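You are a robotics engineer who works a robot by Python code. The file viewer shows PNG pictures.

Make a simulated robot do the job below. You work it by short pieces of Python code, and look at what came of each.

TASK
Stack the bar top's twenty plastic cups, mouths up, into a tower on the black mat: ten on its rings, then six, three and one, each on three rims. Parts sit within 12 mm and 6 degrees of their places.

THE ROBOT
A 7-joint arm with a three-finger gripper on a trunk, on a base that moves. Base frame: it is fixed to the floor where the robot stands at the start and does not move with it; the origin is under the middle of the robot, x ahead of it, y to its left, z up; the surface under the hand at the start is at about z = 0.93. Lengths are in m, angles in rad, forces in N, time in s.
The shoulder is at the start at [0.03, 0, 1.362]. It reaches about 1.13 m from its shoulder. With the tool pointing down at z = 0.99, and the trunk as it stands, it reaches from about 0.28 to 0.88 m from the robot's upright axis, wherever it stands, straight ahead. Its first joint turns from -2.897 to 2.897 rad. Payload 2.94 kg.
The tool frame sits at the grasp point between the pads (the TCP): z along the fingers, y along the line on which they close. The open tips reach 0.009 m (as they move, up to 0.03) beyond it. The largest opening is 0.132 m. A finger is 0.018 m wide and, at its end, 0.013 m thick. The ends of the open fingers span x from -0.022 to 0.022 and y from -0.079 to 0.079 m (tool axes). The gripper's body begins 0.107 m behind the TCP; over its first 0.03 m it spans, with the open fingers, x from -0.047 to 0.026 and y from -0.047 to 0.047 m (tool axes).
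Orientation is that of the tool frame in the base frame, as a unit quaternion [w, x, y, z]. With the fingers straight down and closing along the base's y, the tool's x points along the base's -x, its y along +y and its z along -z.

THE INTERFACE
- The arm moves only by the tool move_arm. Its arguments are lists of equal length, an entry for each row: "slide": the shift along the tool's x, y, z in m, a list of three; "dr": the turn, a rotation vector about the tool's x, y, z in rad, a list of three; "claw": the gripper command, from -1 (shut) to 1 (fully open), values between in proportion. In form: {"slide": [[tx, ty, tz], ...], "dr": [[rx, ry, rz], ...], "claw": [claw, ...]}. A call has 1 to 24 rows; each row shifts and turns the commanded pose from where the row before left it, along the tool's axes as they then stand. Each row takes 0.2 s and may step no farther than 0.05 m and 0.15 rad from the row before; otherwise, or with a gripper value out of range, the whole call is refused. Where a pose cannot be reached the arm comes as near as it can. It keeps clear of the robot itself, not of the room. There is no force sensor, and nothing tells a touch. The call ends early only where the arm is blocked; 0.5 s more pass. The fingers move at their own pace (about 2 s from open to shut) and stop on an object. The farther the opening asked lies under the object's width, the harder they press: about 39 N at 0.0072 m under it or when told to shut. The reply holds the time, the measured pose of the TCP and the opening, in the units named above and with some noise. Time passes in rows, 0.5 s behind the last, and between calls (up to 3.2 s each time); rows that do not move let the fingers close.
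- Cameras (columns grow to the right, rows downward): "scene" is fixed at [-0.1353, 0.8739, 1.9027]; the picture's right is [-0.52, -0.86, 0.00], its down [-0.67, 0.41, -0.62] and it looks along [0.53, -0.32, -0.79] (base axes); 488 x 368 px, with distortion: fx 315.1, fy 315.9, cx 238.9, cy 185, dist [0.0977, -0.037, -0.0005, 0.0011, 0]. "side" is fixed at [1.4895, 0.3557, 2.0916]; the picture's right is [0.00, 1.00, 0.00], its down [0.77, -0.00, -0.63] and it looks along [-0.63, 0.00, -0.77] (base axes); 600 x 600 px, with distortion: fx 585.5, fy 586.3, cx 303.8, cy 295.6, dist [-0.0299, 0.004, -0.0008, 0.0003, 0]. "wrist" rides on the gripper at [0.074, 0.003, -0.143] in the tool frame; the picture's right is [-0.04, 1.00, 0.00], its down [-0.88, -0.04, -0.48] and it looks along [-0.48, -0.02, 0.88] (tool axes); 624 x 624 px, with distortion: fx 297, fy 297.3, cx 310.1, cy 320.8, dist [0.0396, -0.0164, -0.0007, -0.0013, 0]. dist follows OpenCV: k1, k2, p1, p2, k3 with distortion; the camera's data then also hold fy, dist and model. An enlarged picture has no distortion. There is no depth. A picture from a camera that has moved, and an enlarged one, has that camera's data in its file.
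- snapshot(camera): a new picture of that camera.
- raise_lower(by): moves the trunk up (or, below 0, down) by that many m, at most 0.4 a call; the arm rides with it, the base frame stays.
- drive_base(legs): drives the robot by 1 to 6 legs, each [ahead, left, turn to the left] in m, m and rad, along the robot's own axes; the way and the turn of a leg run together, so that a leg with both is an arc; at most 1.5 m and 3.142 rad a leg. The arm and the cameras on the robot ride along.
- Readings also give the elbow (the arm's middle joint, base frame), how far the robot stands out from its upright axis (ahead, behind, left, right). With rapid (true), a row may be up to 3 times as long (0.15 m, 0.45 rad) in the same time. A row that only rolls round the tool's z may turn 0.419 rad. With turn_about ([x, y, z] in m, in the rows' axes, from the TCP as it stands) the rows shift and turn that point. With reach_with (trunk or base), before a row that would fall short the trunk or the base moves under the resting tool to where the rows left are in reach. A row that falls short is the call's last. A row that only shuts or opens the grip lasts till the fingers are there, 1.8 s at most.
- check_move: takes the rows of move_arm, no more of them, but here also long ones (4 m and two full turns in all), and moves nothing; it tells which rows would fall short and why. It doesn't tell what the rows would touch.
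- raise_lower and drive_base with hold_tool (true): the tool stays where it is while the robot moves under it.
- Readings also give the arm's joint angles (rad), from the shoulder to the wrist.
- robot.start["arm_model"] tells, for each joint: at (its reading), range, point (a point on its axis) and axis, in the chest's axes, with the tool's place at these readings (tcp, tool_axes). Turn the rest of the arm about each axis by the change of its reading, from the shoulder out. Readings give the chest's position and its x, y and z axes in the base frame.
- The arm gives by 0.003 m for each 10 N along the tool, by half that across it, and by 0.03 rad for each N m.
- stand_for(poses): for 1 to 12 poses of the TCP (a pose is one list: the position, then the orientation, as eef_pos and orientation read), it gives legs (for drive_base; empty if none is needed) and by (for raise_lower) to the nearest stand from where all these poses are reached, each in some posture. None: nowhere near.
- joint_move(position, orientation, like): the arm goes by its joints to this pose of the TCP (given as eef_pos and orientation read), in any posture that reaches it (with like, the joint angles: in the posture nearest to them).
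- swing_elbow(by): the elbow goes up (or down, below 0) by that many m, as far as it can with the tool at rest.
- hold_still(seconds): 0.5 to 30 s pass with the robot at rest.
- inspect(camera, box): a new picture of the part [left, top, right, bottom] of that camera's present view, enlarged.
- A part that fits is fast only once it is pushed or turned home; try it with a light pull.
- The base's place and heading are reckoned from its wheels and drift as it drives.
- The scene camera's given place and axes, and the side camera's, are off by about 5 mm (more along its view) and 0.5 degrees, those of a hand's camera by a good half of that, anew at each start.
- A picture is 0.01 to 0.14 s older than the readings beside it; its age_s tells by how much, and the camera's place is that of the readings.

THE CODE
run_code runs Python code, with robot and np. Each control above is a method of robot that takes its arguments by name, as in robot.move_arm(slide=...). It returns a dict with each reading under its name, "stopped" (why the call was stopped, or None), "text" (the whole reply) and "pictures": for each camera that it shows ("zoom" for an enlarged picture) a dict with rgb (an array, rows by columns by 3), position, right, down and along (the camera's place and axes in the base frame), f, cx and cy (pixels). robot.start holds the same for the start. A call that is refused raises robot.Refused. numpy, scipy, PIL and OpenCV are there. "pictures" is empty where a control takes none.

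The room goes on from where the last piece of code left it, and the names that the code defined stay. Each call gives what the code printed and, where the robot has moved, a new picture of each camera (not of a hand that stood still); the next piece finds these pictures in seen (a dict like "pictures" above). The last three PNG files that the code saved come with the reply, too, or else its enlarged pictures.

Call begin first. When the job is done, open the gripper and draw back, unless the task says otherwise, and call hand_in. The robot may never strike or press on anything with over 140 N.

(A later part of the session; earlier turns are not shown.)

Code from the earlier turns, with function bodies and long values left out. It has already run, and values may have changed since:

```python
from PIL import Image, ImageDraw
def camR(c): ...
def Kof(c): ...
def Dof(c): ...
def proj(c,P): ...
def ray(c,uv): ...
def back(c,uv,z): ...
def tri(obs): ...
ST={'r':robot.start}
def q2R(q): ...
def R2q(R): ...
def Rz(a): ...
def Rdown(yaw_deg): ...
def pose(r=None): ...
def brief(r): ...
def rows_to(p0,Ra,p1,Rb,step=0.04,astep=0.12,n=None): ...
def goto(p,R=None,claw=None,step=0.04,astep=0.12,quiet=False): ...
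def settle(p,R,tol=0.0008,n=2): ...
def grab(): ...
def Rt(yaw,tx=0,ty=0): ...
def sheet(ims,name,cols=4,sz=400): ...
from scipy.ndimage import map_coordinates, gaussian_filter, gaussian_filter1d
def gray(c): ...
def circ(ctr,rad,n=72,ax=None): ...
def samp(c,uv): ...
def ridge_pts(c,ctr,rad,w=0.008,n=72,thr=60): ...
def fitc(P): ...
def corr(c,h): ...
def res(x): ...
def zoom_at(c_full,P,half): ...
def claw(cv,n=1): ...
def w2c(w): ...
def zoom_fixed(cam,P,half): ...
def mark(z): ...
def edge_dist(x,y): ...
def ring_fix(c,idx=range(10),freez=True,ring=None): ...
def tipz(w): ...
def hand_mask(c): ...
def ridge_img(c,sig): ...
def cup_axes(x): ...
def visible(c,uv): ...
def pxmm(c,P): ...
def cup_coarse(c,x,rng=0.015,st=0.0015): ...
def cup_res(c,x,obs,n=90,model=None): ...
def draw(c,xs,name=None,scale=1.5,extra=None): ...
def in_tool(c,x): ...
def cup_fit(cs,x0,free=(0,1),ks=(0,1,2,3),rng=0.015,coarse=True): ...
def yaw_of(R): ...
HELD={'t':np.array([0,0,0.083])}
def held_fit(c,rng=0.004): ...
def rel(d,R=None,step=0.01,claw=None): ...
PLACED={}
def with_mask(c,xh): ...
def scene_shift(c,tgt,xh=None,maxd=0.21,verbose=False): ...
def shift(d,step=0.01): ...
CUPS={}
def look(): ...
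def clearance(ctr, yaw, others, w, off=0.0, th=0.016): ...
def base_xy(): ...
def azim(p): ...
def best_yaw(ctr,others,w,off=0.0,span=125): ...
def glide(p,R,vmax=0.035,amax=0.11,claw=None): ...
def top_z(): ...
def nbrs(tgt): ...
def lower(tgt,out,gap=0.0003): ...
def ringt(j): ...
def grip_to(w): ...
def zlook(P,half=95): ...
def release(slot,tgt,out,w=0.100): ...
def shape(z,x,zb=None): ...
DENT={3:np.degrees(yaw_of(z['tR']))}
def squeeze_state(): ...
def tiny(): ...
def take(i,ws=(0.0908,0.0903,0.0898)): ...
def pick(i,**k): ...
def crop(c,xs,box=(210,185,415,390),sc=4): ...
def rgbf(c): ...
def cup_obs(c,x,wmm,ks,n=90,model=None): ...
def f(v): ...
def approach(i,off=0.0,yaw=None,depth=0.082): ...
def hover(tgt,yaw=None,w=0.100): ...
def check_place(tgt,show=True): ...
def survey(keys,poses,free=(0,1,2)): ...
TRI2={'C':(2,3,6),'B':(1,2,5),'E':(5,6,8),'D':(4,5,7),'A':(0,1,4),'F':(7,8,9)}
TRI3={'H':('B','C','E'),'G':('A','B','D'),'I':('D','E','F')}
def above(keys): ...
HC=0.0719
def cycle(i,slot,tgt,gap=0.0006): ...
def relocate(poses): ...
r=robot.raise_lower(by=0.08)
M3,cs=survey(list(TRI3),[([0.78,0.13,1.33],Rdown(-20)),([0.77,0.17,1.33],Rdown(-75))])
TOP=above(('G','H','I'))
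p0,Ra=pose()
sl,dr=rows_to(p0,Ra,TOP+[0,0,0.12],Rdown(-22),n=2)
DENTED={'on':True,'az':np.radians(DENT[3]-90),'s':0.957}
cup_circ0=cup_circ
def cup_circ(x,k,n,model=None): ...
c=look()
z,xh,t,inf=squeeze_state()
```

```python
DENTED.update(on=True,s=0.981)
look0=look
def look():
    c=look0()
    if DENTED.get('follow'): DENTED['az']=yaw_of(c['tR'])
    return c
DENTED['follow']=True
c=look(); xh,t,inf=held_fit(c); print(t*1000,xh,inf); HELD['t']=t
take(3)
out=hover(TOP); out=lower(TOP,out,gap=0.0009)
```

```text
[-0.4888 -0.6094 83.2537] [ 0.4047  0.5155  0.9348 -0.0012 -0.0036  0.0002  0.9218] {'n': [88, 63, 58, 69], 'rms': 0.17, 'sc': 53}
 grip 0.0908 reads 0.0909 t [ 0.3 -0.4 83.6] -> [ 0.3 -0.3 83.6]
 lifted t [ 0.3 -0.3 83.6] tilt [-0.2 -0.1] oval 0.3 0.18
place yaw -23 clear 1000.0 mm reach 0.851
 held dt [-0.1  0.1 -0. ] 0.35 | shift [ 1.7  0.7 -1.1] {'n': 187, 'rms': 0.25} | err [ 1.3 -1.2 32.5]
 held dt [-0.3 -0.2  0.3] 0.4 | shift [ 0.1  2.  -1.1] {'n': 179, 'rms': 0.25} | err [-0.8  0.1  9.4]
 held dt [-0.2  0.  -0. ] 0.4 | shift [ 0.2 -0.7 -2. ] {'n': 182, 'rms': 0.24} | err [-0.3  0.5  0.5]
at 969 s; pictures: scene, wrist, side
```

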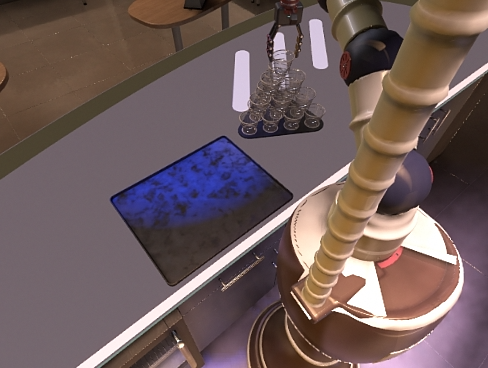

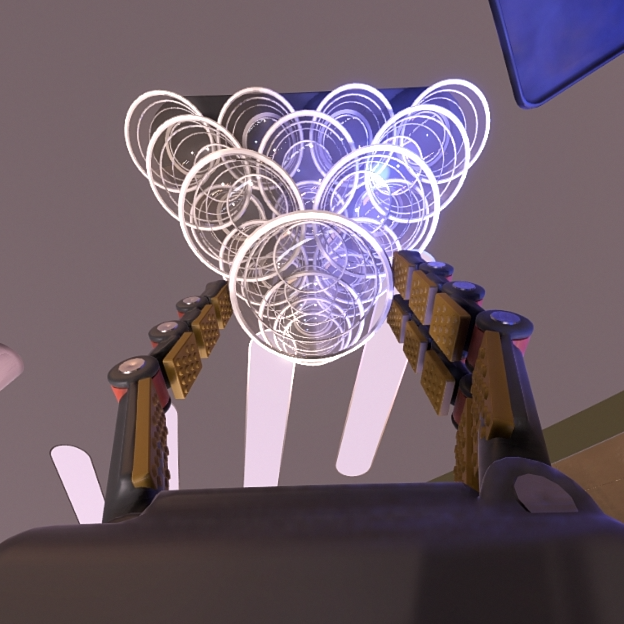

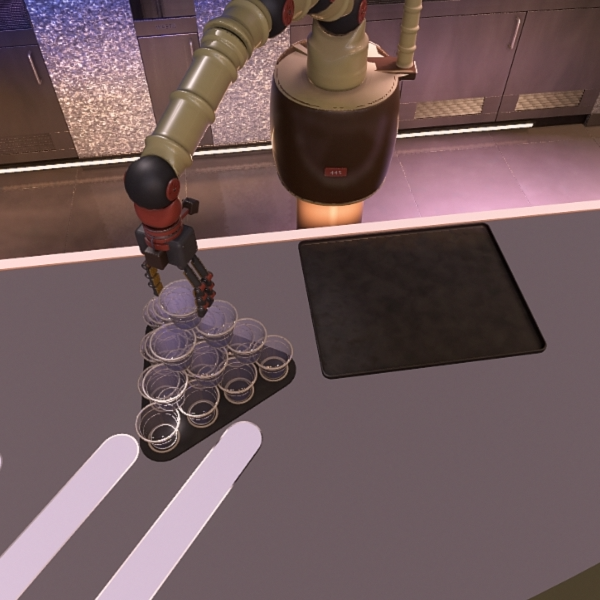

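```python
_=release('T',TOP,out,w=0.104); DENTED['follow']=False
p0,Ra=pose(); glide([p0[0],p0[1],1.33],Ra,vmax=0.02); glide([0.62,0.24,1.34],Rdown(-30),claw=1.0)
r=robot.hold_still(seconds=10); ST['r']=r
c=look(); FIN=[c]
glide([0.70,0.33,1.32],Rdown(-65)); FIN.append(look())
ideal={k:ringt(k) for k in range(10)}
for T in (TRI2,TRI3,{'T':('G','H','I')}):
    for k,v in T.items(): ideal[k]=np.mean([ideal[j] for j in v],0)+[0,0,HC]
for c in FIN:
    fits={k:cup_fit(c,np.r_[PLACED[k],0,0],free=(0,1,2),ks=(0,1),rng=0.003) for k in PLACED}
    d=np.median([fits[k][0][:3]-PLACED[k] for k in fits],0); print('shift',(d*1000).round(1))
    print({k:(((x[:3]-d-ideal[k])*1000).round(1).tolist(),inf['rms']) for k,(x,inf) in fits.items()})
glide([0.55,0.45,1.30],Rdown(0))
z=zoom_fixed('side',TOP-[0,0,0.09],110); z=zoom_fixed('scene',TOP-[0,0,0.1],55)
```

```text
placed T err [ 3.1 -3.2 -0.5] tilt [-3.2 -3.9] 0.82 {'n': 218, 'rms': 0.25}
Traceback (most recent call last):
  File "code60", line 2, in <module>
    _=release('T',TOP,out,w=0.104); DENTED['follow']=False
  File "code27", line 41, in release
    assert np.linalg.norm(e)<0.005 and np.degrees(np.hypot(*x[3:5]))<2.5
           ^^^^^^^^^^^^^^^^^^^^^^^^^^^^^^^^^^^^^^^^^^^^^^^^^^^^^^^^^^^^^
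AssertionError
at 973 s; pictures: scene, wrist, side
```

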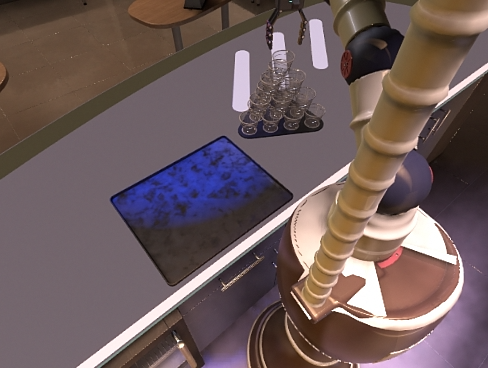

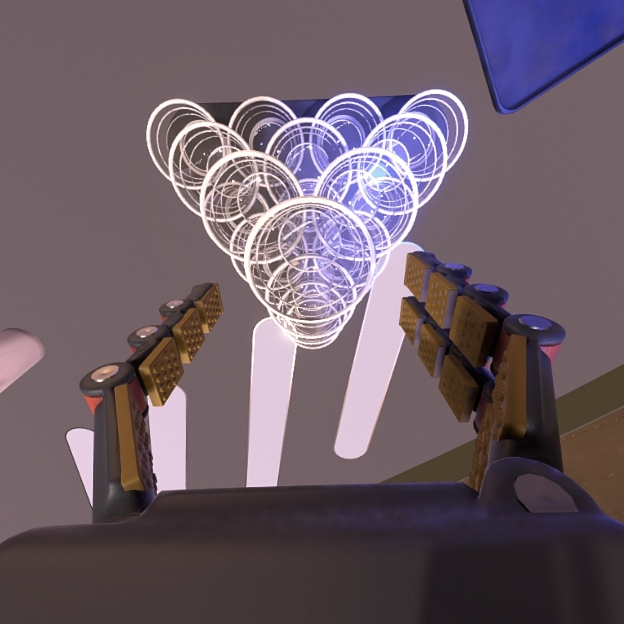

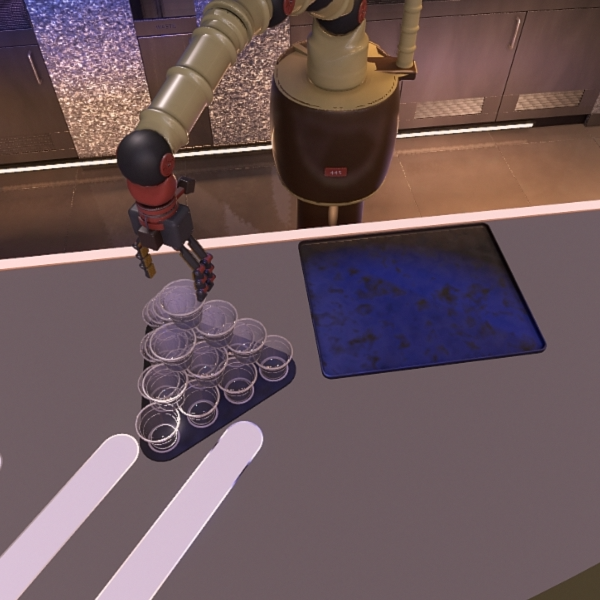

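```python
DENTED['follow']=False; PLACED['T']=TOP.copy()
p0,Ra=pose(); glide([p0[0],p0[1],1.33],Ra,vmax=0.02); glide([0.62,0.20,1.31],Rdown(-25),claw=1.0)
r=robot.hold_still(seconds=10); ST['r']=r
ZS=[]; FIN=[]
for p,R in [([0.62,0.20,1.27],Rt(-25,0,-20)),([0.74,0.33,1.27],Rt(-75,0,-20))]:
    glide(p,R); FIN.append(look()); z=zlook(TOP+[0,0,0.03],75); ZS.append(z)
    x,inf=cup_fit(z,np.r_[TOP,0,0],free=(0,1,2,3,4),rng=0.006); z['x']=x; print(((x[:3]-TOP)*1000).round(1),np.degrees(x[3:5]).round(2),inf)
sheet([draw(z,[z['x']]) for z in ZS],'a.png',2,800)
```

```text
[-0.8  1.6  0.3] [ 0.04 -0.14] {'n': [89, 68, 51, 69], 'rms': 0.22, 'sc': 52}
[-3.2  1.3 -0.4] [ 0.13 -0.16] {'n': [90, 62, 56, 66], 'rms': 0.19, 'sc': 56}
at 994 s; pictures: scene, wrist, side, a.png
```

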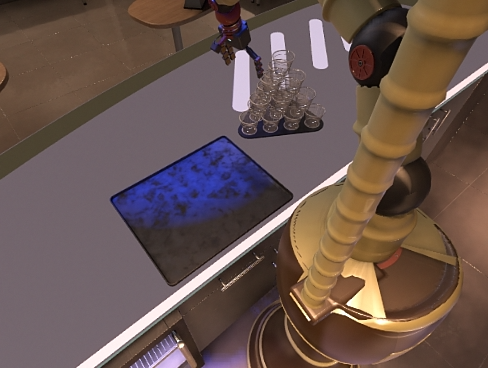

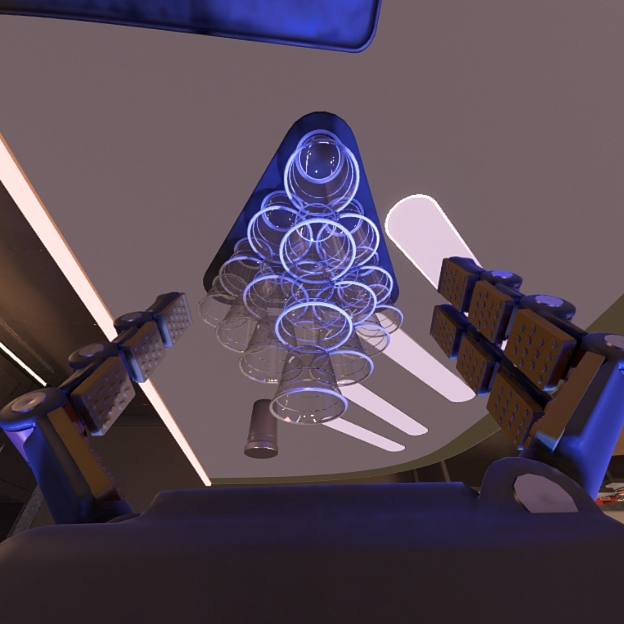

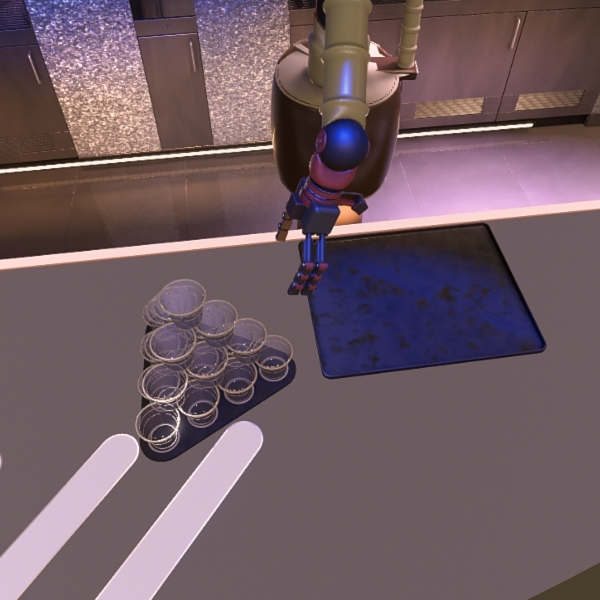

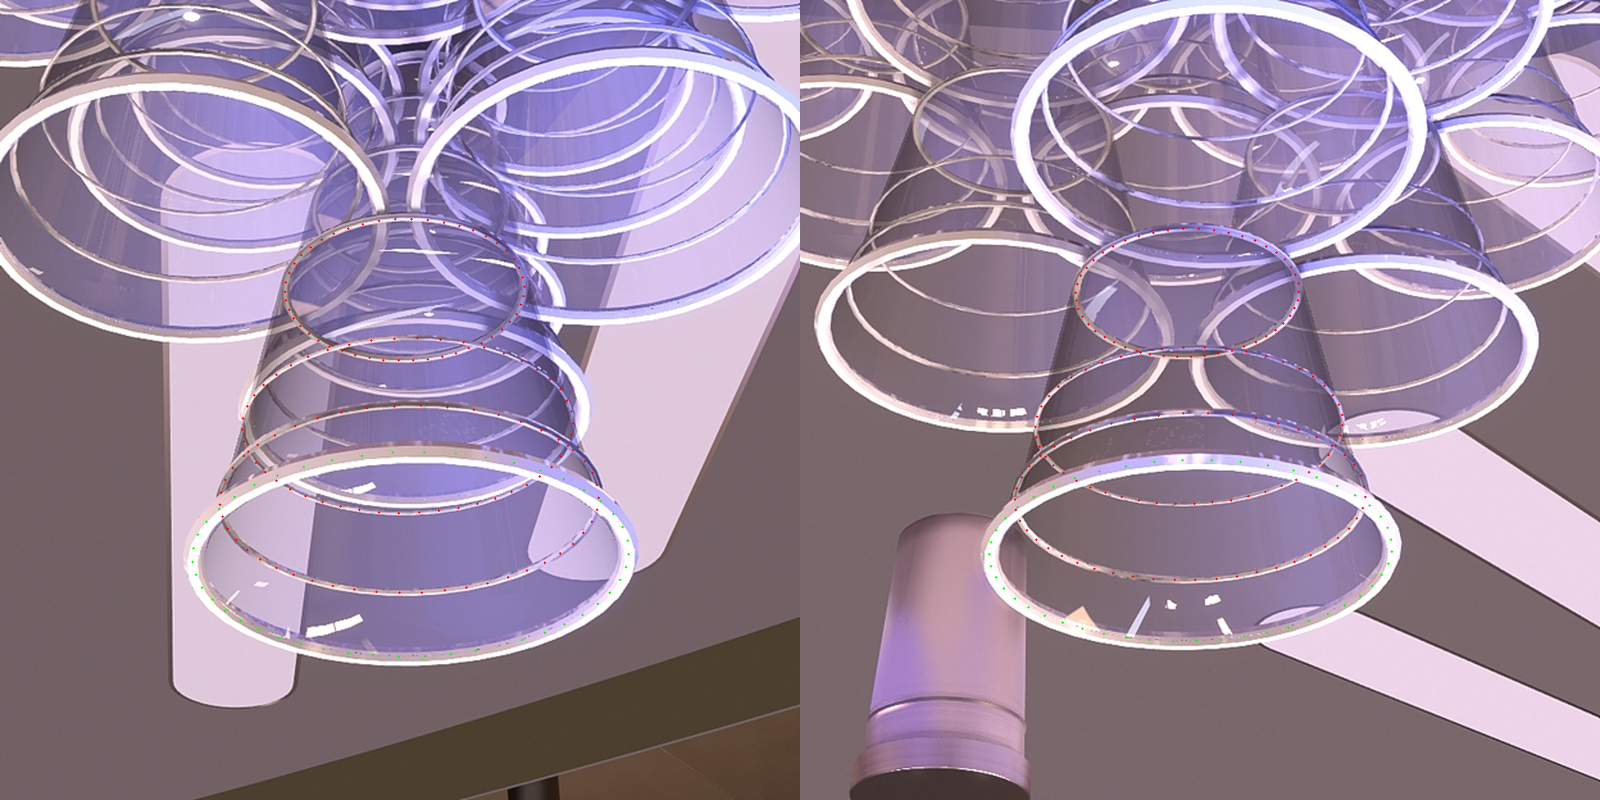

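```python
ideal={k:ringt(k) for k in range(10)}
for T in (TRI2,TRI3,{'T':('G','H','I')}):
    for k,v in T.items(): ideal[k]=np.mean([ideal[j] for j in v],0)+[0,0,HC]
for c in FIN:
    fits={k:cup_fit(c,np.r_[PLACED[k],0,0],free=(0,1,2),ks=(0,1),rng=0.0045) for k in PLACED}
    d=np.median([fits[k][0][:3]-PLACED[k] for k in fits],0); print('shift',(d*1000).round(1))
    print({k:(((x[:3]-d-ideal[k])*1000).round(1).tolist(),inf['rms']) for k,(x,inf) in fits.items()})
glide([0.52,0.50,1.30],Rdown(0),claw=1.0)
r=robot.hold_still(seconds=10); ST['r']=r; brief(r)
z=zoom_fixed('side',TOP-[0,0,0.09],110); z=zoom_fixed('scene',TOP-[0,0,0.1],60)
```

```text
shift [0.7 0.4 0.2]
{3: ([-1.5, 0.1, 2.4], 1.0), 2: ([0.6, -1.8, -1.3], 0.57), 6: ([8.0, -4.7, -7.6], 0.79), 5: ([-0.0, 1.1, -0.2], 0.58), 1: ([1.2, -3.3, -3.5], 0.39), 8: ([-0.4, -1.0, 1.5], 0.53), 7: ([-0.3, 0.3, -0.1], 0.33), 4: ([-1.5, -0.8, 0.5], 0.33), 0: ([-0.8, 0.7, -0.2], 0.22), 9: ([-0.2, -0.6, -0.3], 0.21), 'C': ([-1.1, -1.3, -0.4], 0.74), 'B': ([-0.8, -0.0, 1.0], 0.67), 'E': ([0.4, -1.0, 0.1], 0.53), 'D': ([-1.3, 0.0, 0.6], 0.38), 'A': ([-0.4, -0.2, -0.3], 0.36), 'F': ([-0.7, -0.1, -0.1], 0.31), 'H': ([-1.5, -1.1, 0.6], 0.55), 'G': ([-1.7, 0.7, 0.2], 0.33), 'I': ([-1.3, -0.0, 0.5], 0.38), 'T': ([-4.0, 0.8, 0.7], 0.39)}
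shift [-1.5 -0.8 -1.1]
{3: ([-1.8, -0.6, -0.7], 0.38), 2: ([-12.3, 16.0, 21.4], 0.59), 6: ([0.1, -1.8, -1.5], 0.36), 5: ([-0.8, 3.4, 4.0], 0.65), 1: ([-1.0, -2.3, 0.1], 0.82), 8: ([0.6, -0.5, 0.2], 0.35), 7: ([-0.3, 0.5, -0.1], 0.25), 4: ([-1.4, -1.7, -1.3], 0.38), 0: ([3.2, 12.6, 10.4], 0.59), 9: ([-0.4, 0.0, 0.4], 0.24), 'C': ([3.2, -9.0, -8.0], 0.65), 'B': ([4.2, -18.6, -16.8], 0.62), 'E': ([0.4, -1.2, -0.6], 0.26), 'D': ([-0.6, -0.6, -0.9], 0.39), 'A': ([1.9, 17.2, 12.5], 0.61), 'F': ([-0.9, 0.3, 0.1], 0.19), 'H': ([-0.0, -3.0, -1.3], 0.5), 'G': ([-0.7, 8.4, 5.1], 0.57), 'I': ([-0.9, -0.4, -0.3], 0.2), 'T': ([-3.0, 1.5, 0.4], 0.41)}
t 1007.9 p [0.5189 0.4996 1.2987] rot [-0.11 -0.23  0.34] w 0.1316 stop None q [-0.11 -0.03  0.6   1.76 -0.    0.79  0.1 ]
at 1008 s; pictures: scene, wrist, side, 1262_zoom.png, 1263_zoom.png
```

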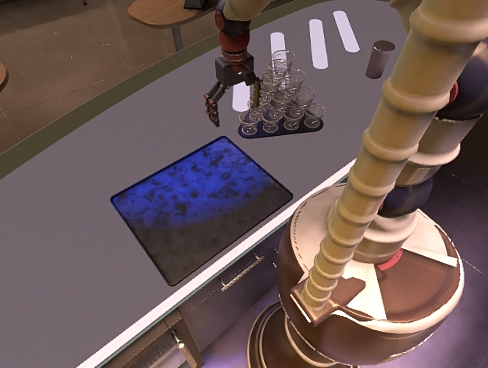

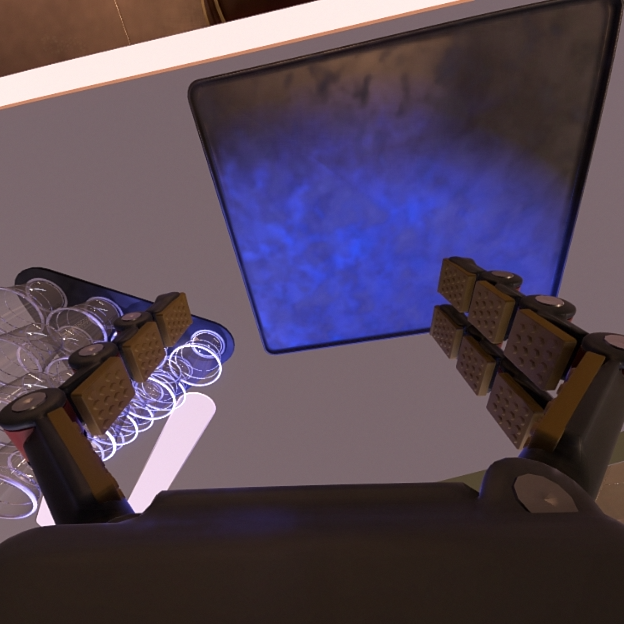

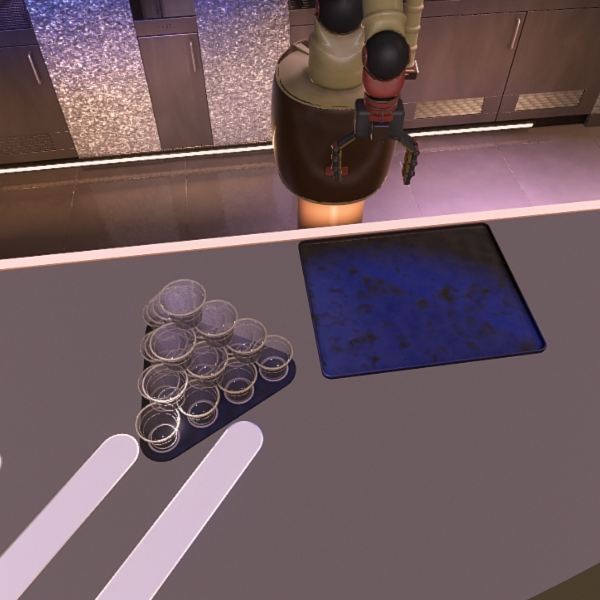

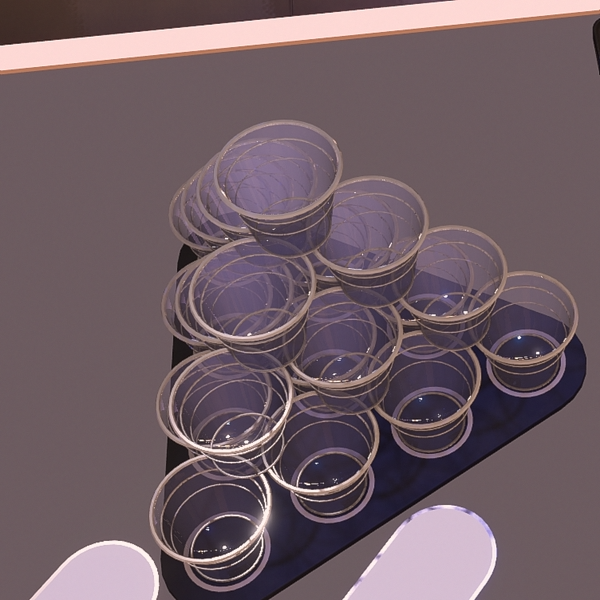

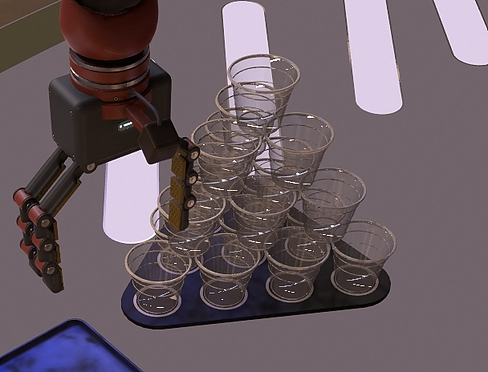

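```python
z=zoom_fixed('side',TOP-[0,0,0.11],100); keys=list(ideal); DENTED['on']=False
I=np.minimum(ridge_img(z,3.0),40); P=np.vstack([cup_circ(np.r_[ideal[k],0,0],0,48) for k in keys]); best=(-1,)
for dz in np.arange(-0.02,0.021,0.004):
  for dx in np.arange(-0.025,0.025,0.001):
    for dy in np.arange(-0.015,0.015,0.001):
        uv=proj(z,P+[dx,dy,dz]); sc=map_coordinates(I,[uv[:,1],uv[:,0]],order=1).mean()
        if sc>best[0]: best=(sc,dx,dy,dz)
d=np.array(best[1:]); print(best)
for k in keys:
    x,inf=cup_fit(z,np.r_[ideal[k]+d,0,0],free=(0,1),ks=(0,),coarse=False); print(k,((x[:2]-ideal[k][:2]-d[:2])*1000).round(1),inf['n'],inf['rms'],end=' | ')
im=Image.fromarray(z['rgb']).resize((1200,1200),Image.BICUBIC); dd=ImageDraw.Draw(im)
for k in keys:
    for u in (proj(z,cup_circ(np.r_[ideal[k]+d,0,0],0,20))+0.5)*2: dd.ellipse([u[0]-2,u[1]-2,u[0]+2,u[1]+2],fill=(0,255,0))
im.save('a.png')
```

```text
(np.float64(30.145581740412826), np.float64(-0.007999999999999986), np.float64(0.0020000000000000157), np.float64(-0.008))
0 [ 0.  -1.3] [48] 0.46 | 1 [ 0.5 -1.9] [77] 0.37 | 2 [-0.3 -0.8] [81] 0.4 | 3 [-0.4  0.2] [84] 0.37 | 4 [-1.1 -2.7] [56] 0.6 | 5 [-0.1  0.2] [70] 0.4 | 6 [ 0.2 -0.4] [82] 0.36 | 7 [-0.5 -0.2] [59] 0.54 | 8 [ 0.8 -0.7] [84] 0.33 | 9 [-0.7 -0.7] [84] 0.22 | C [-0.7 -0.5] [82] 0.27 | B [ 0.  -0.8] [79] 0.43 | E [ 0.7 -0.7] [82] 0.37 | D [-0.3 -0.6] [54] 0.48 | A [ 0.2 -1.6] [58] 0.61 | F [-0.9 -0.2] [84] 0.35 | H [ 0.1 -1.1] [84] 0.2 | G [-0.7  0. ] [74] 0.64 | I [-0.6 -0.3] [85] 0.34 | T [-2.2  0.4] [88] 0.38 |
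at 1008 s; pictures: a.png
```

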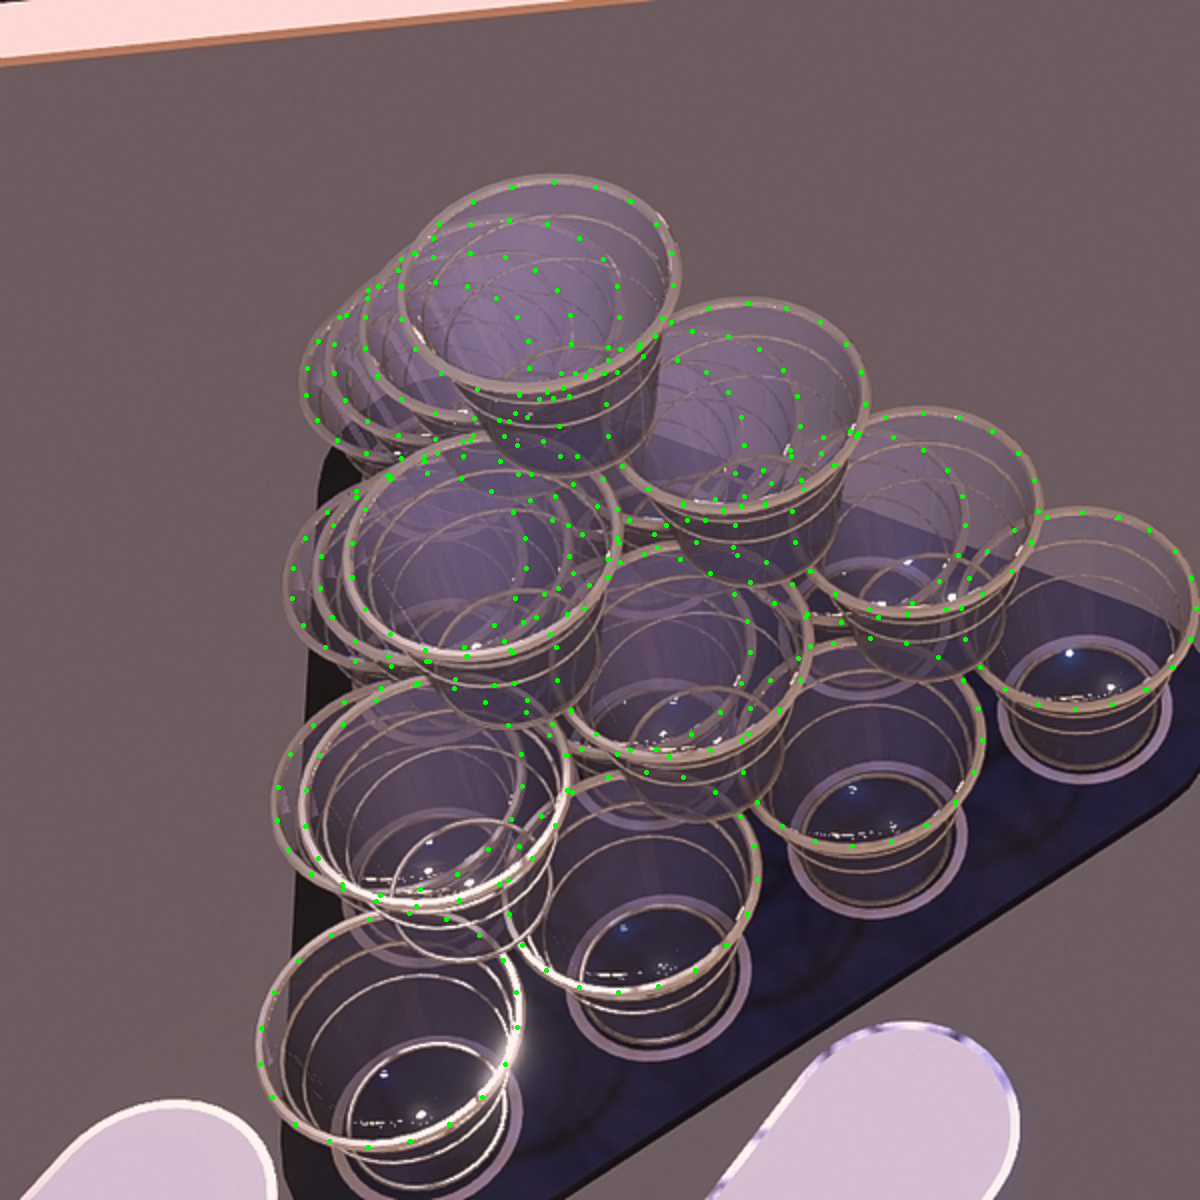

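Request:
hand_in()

```text
Handed in.
```

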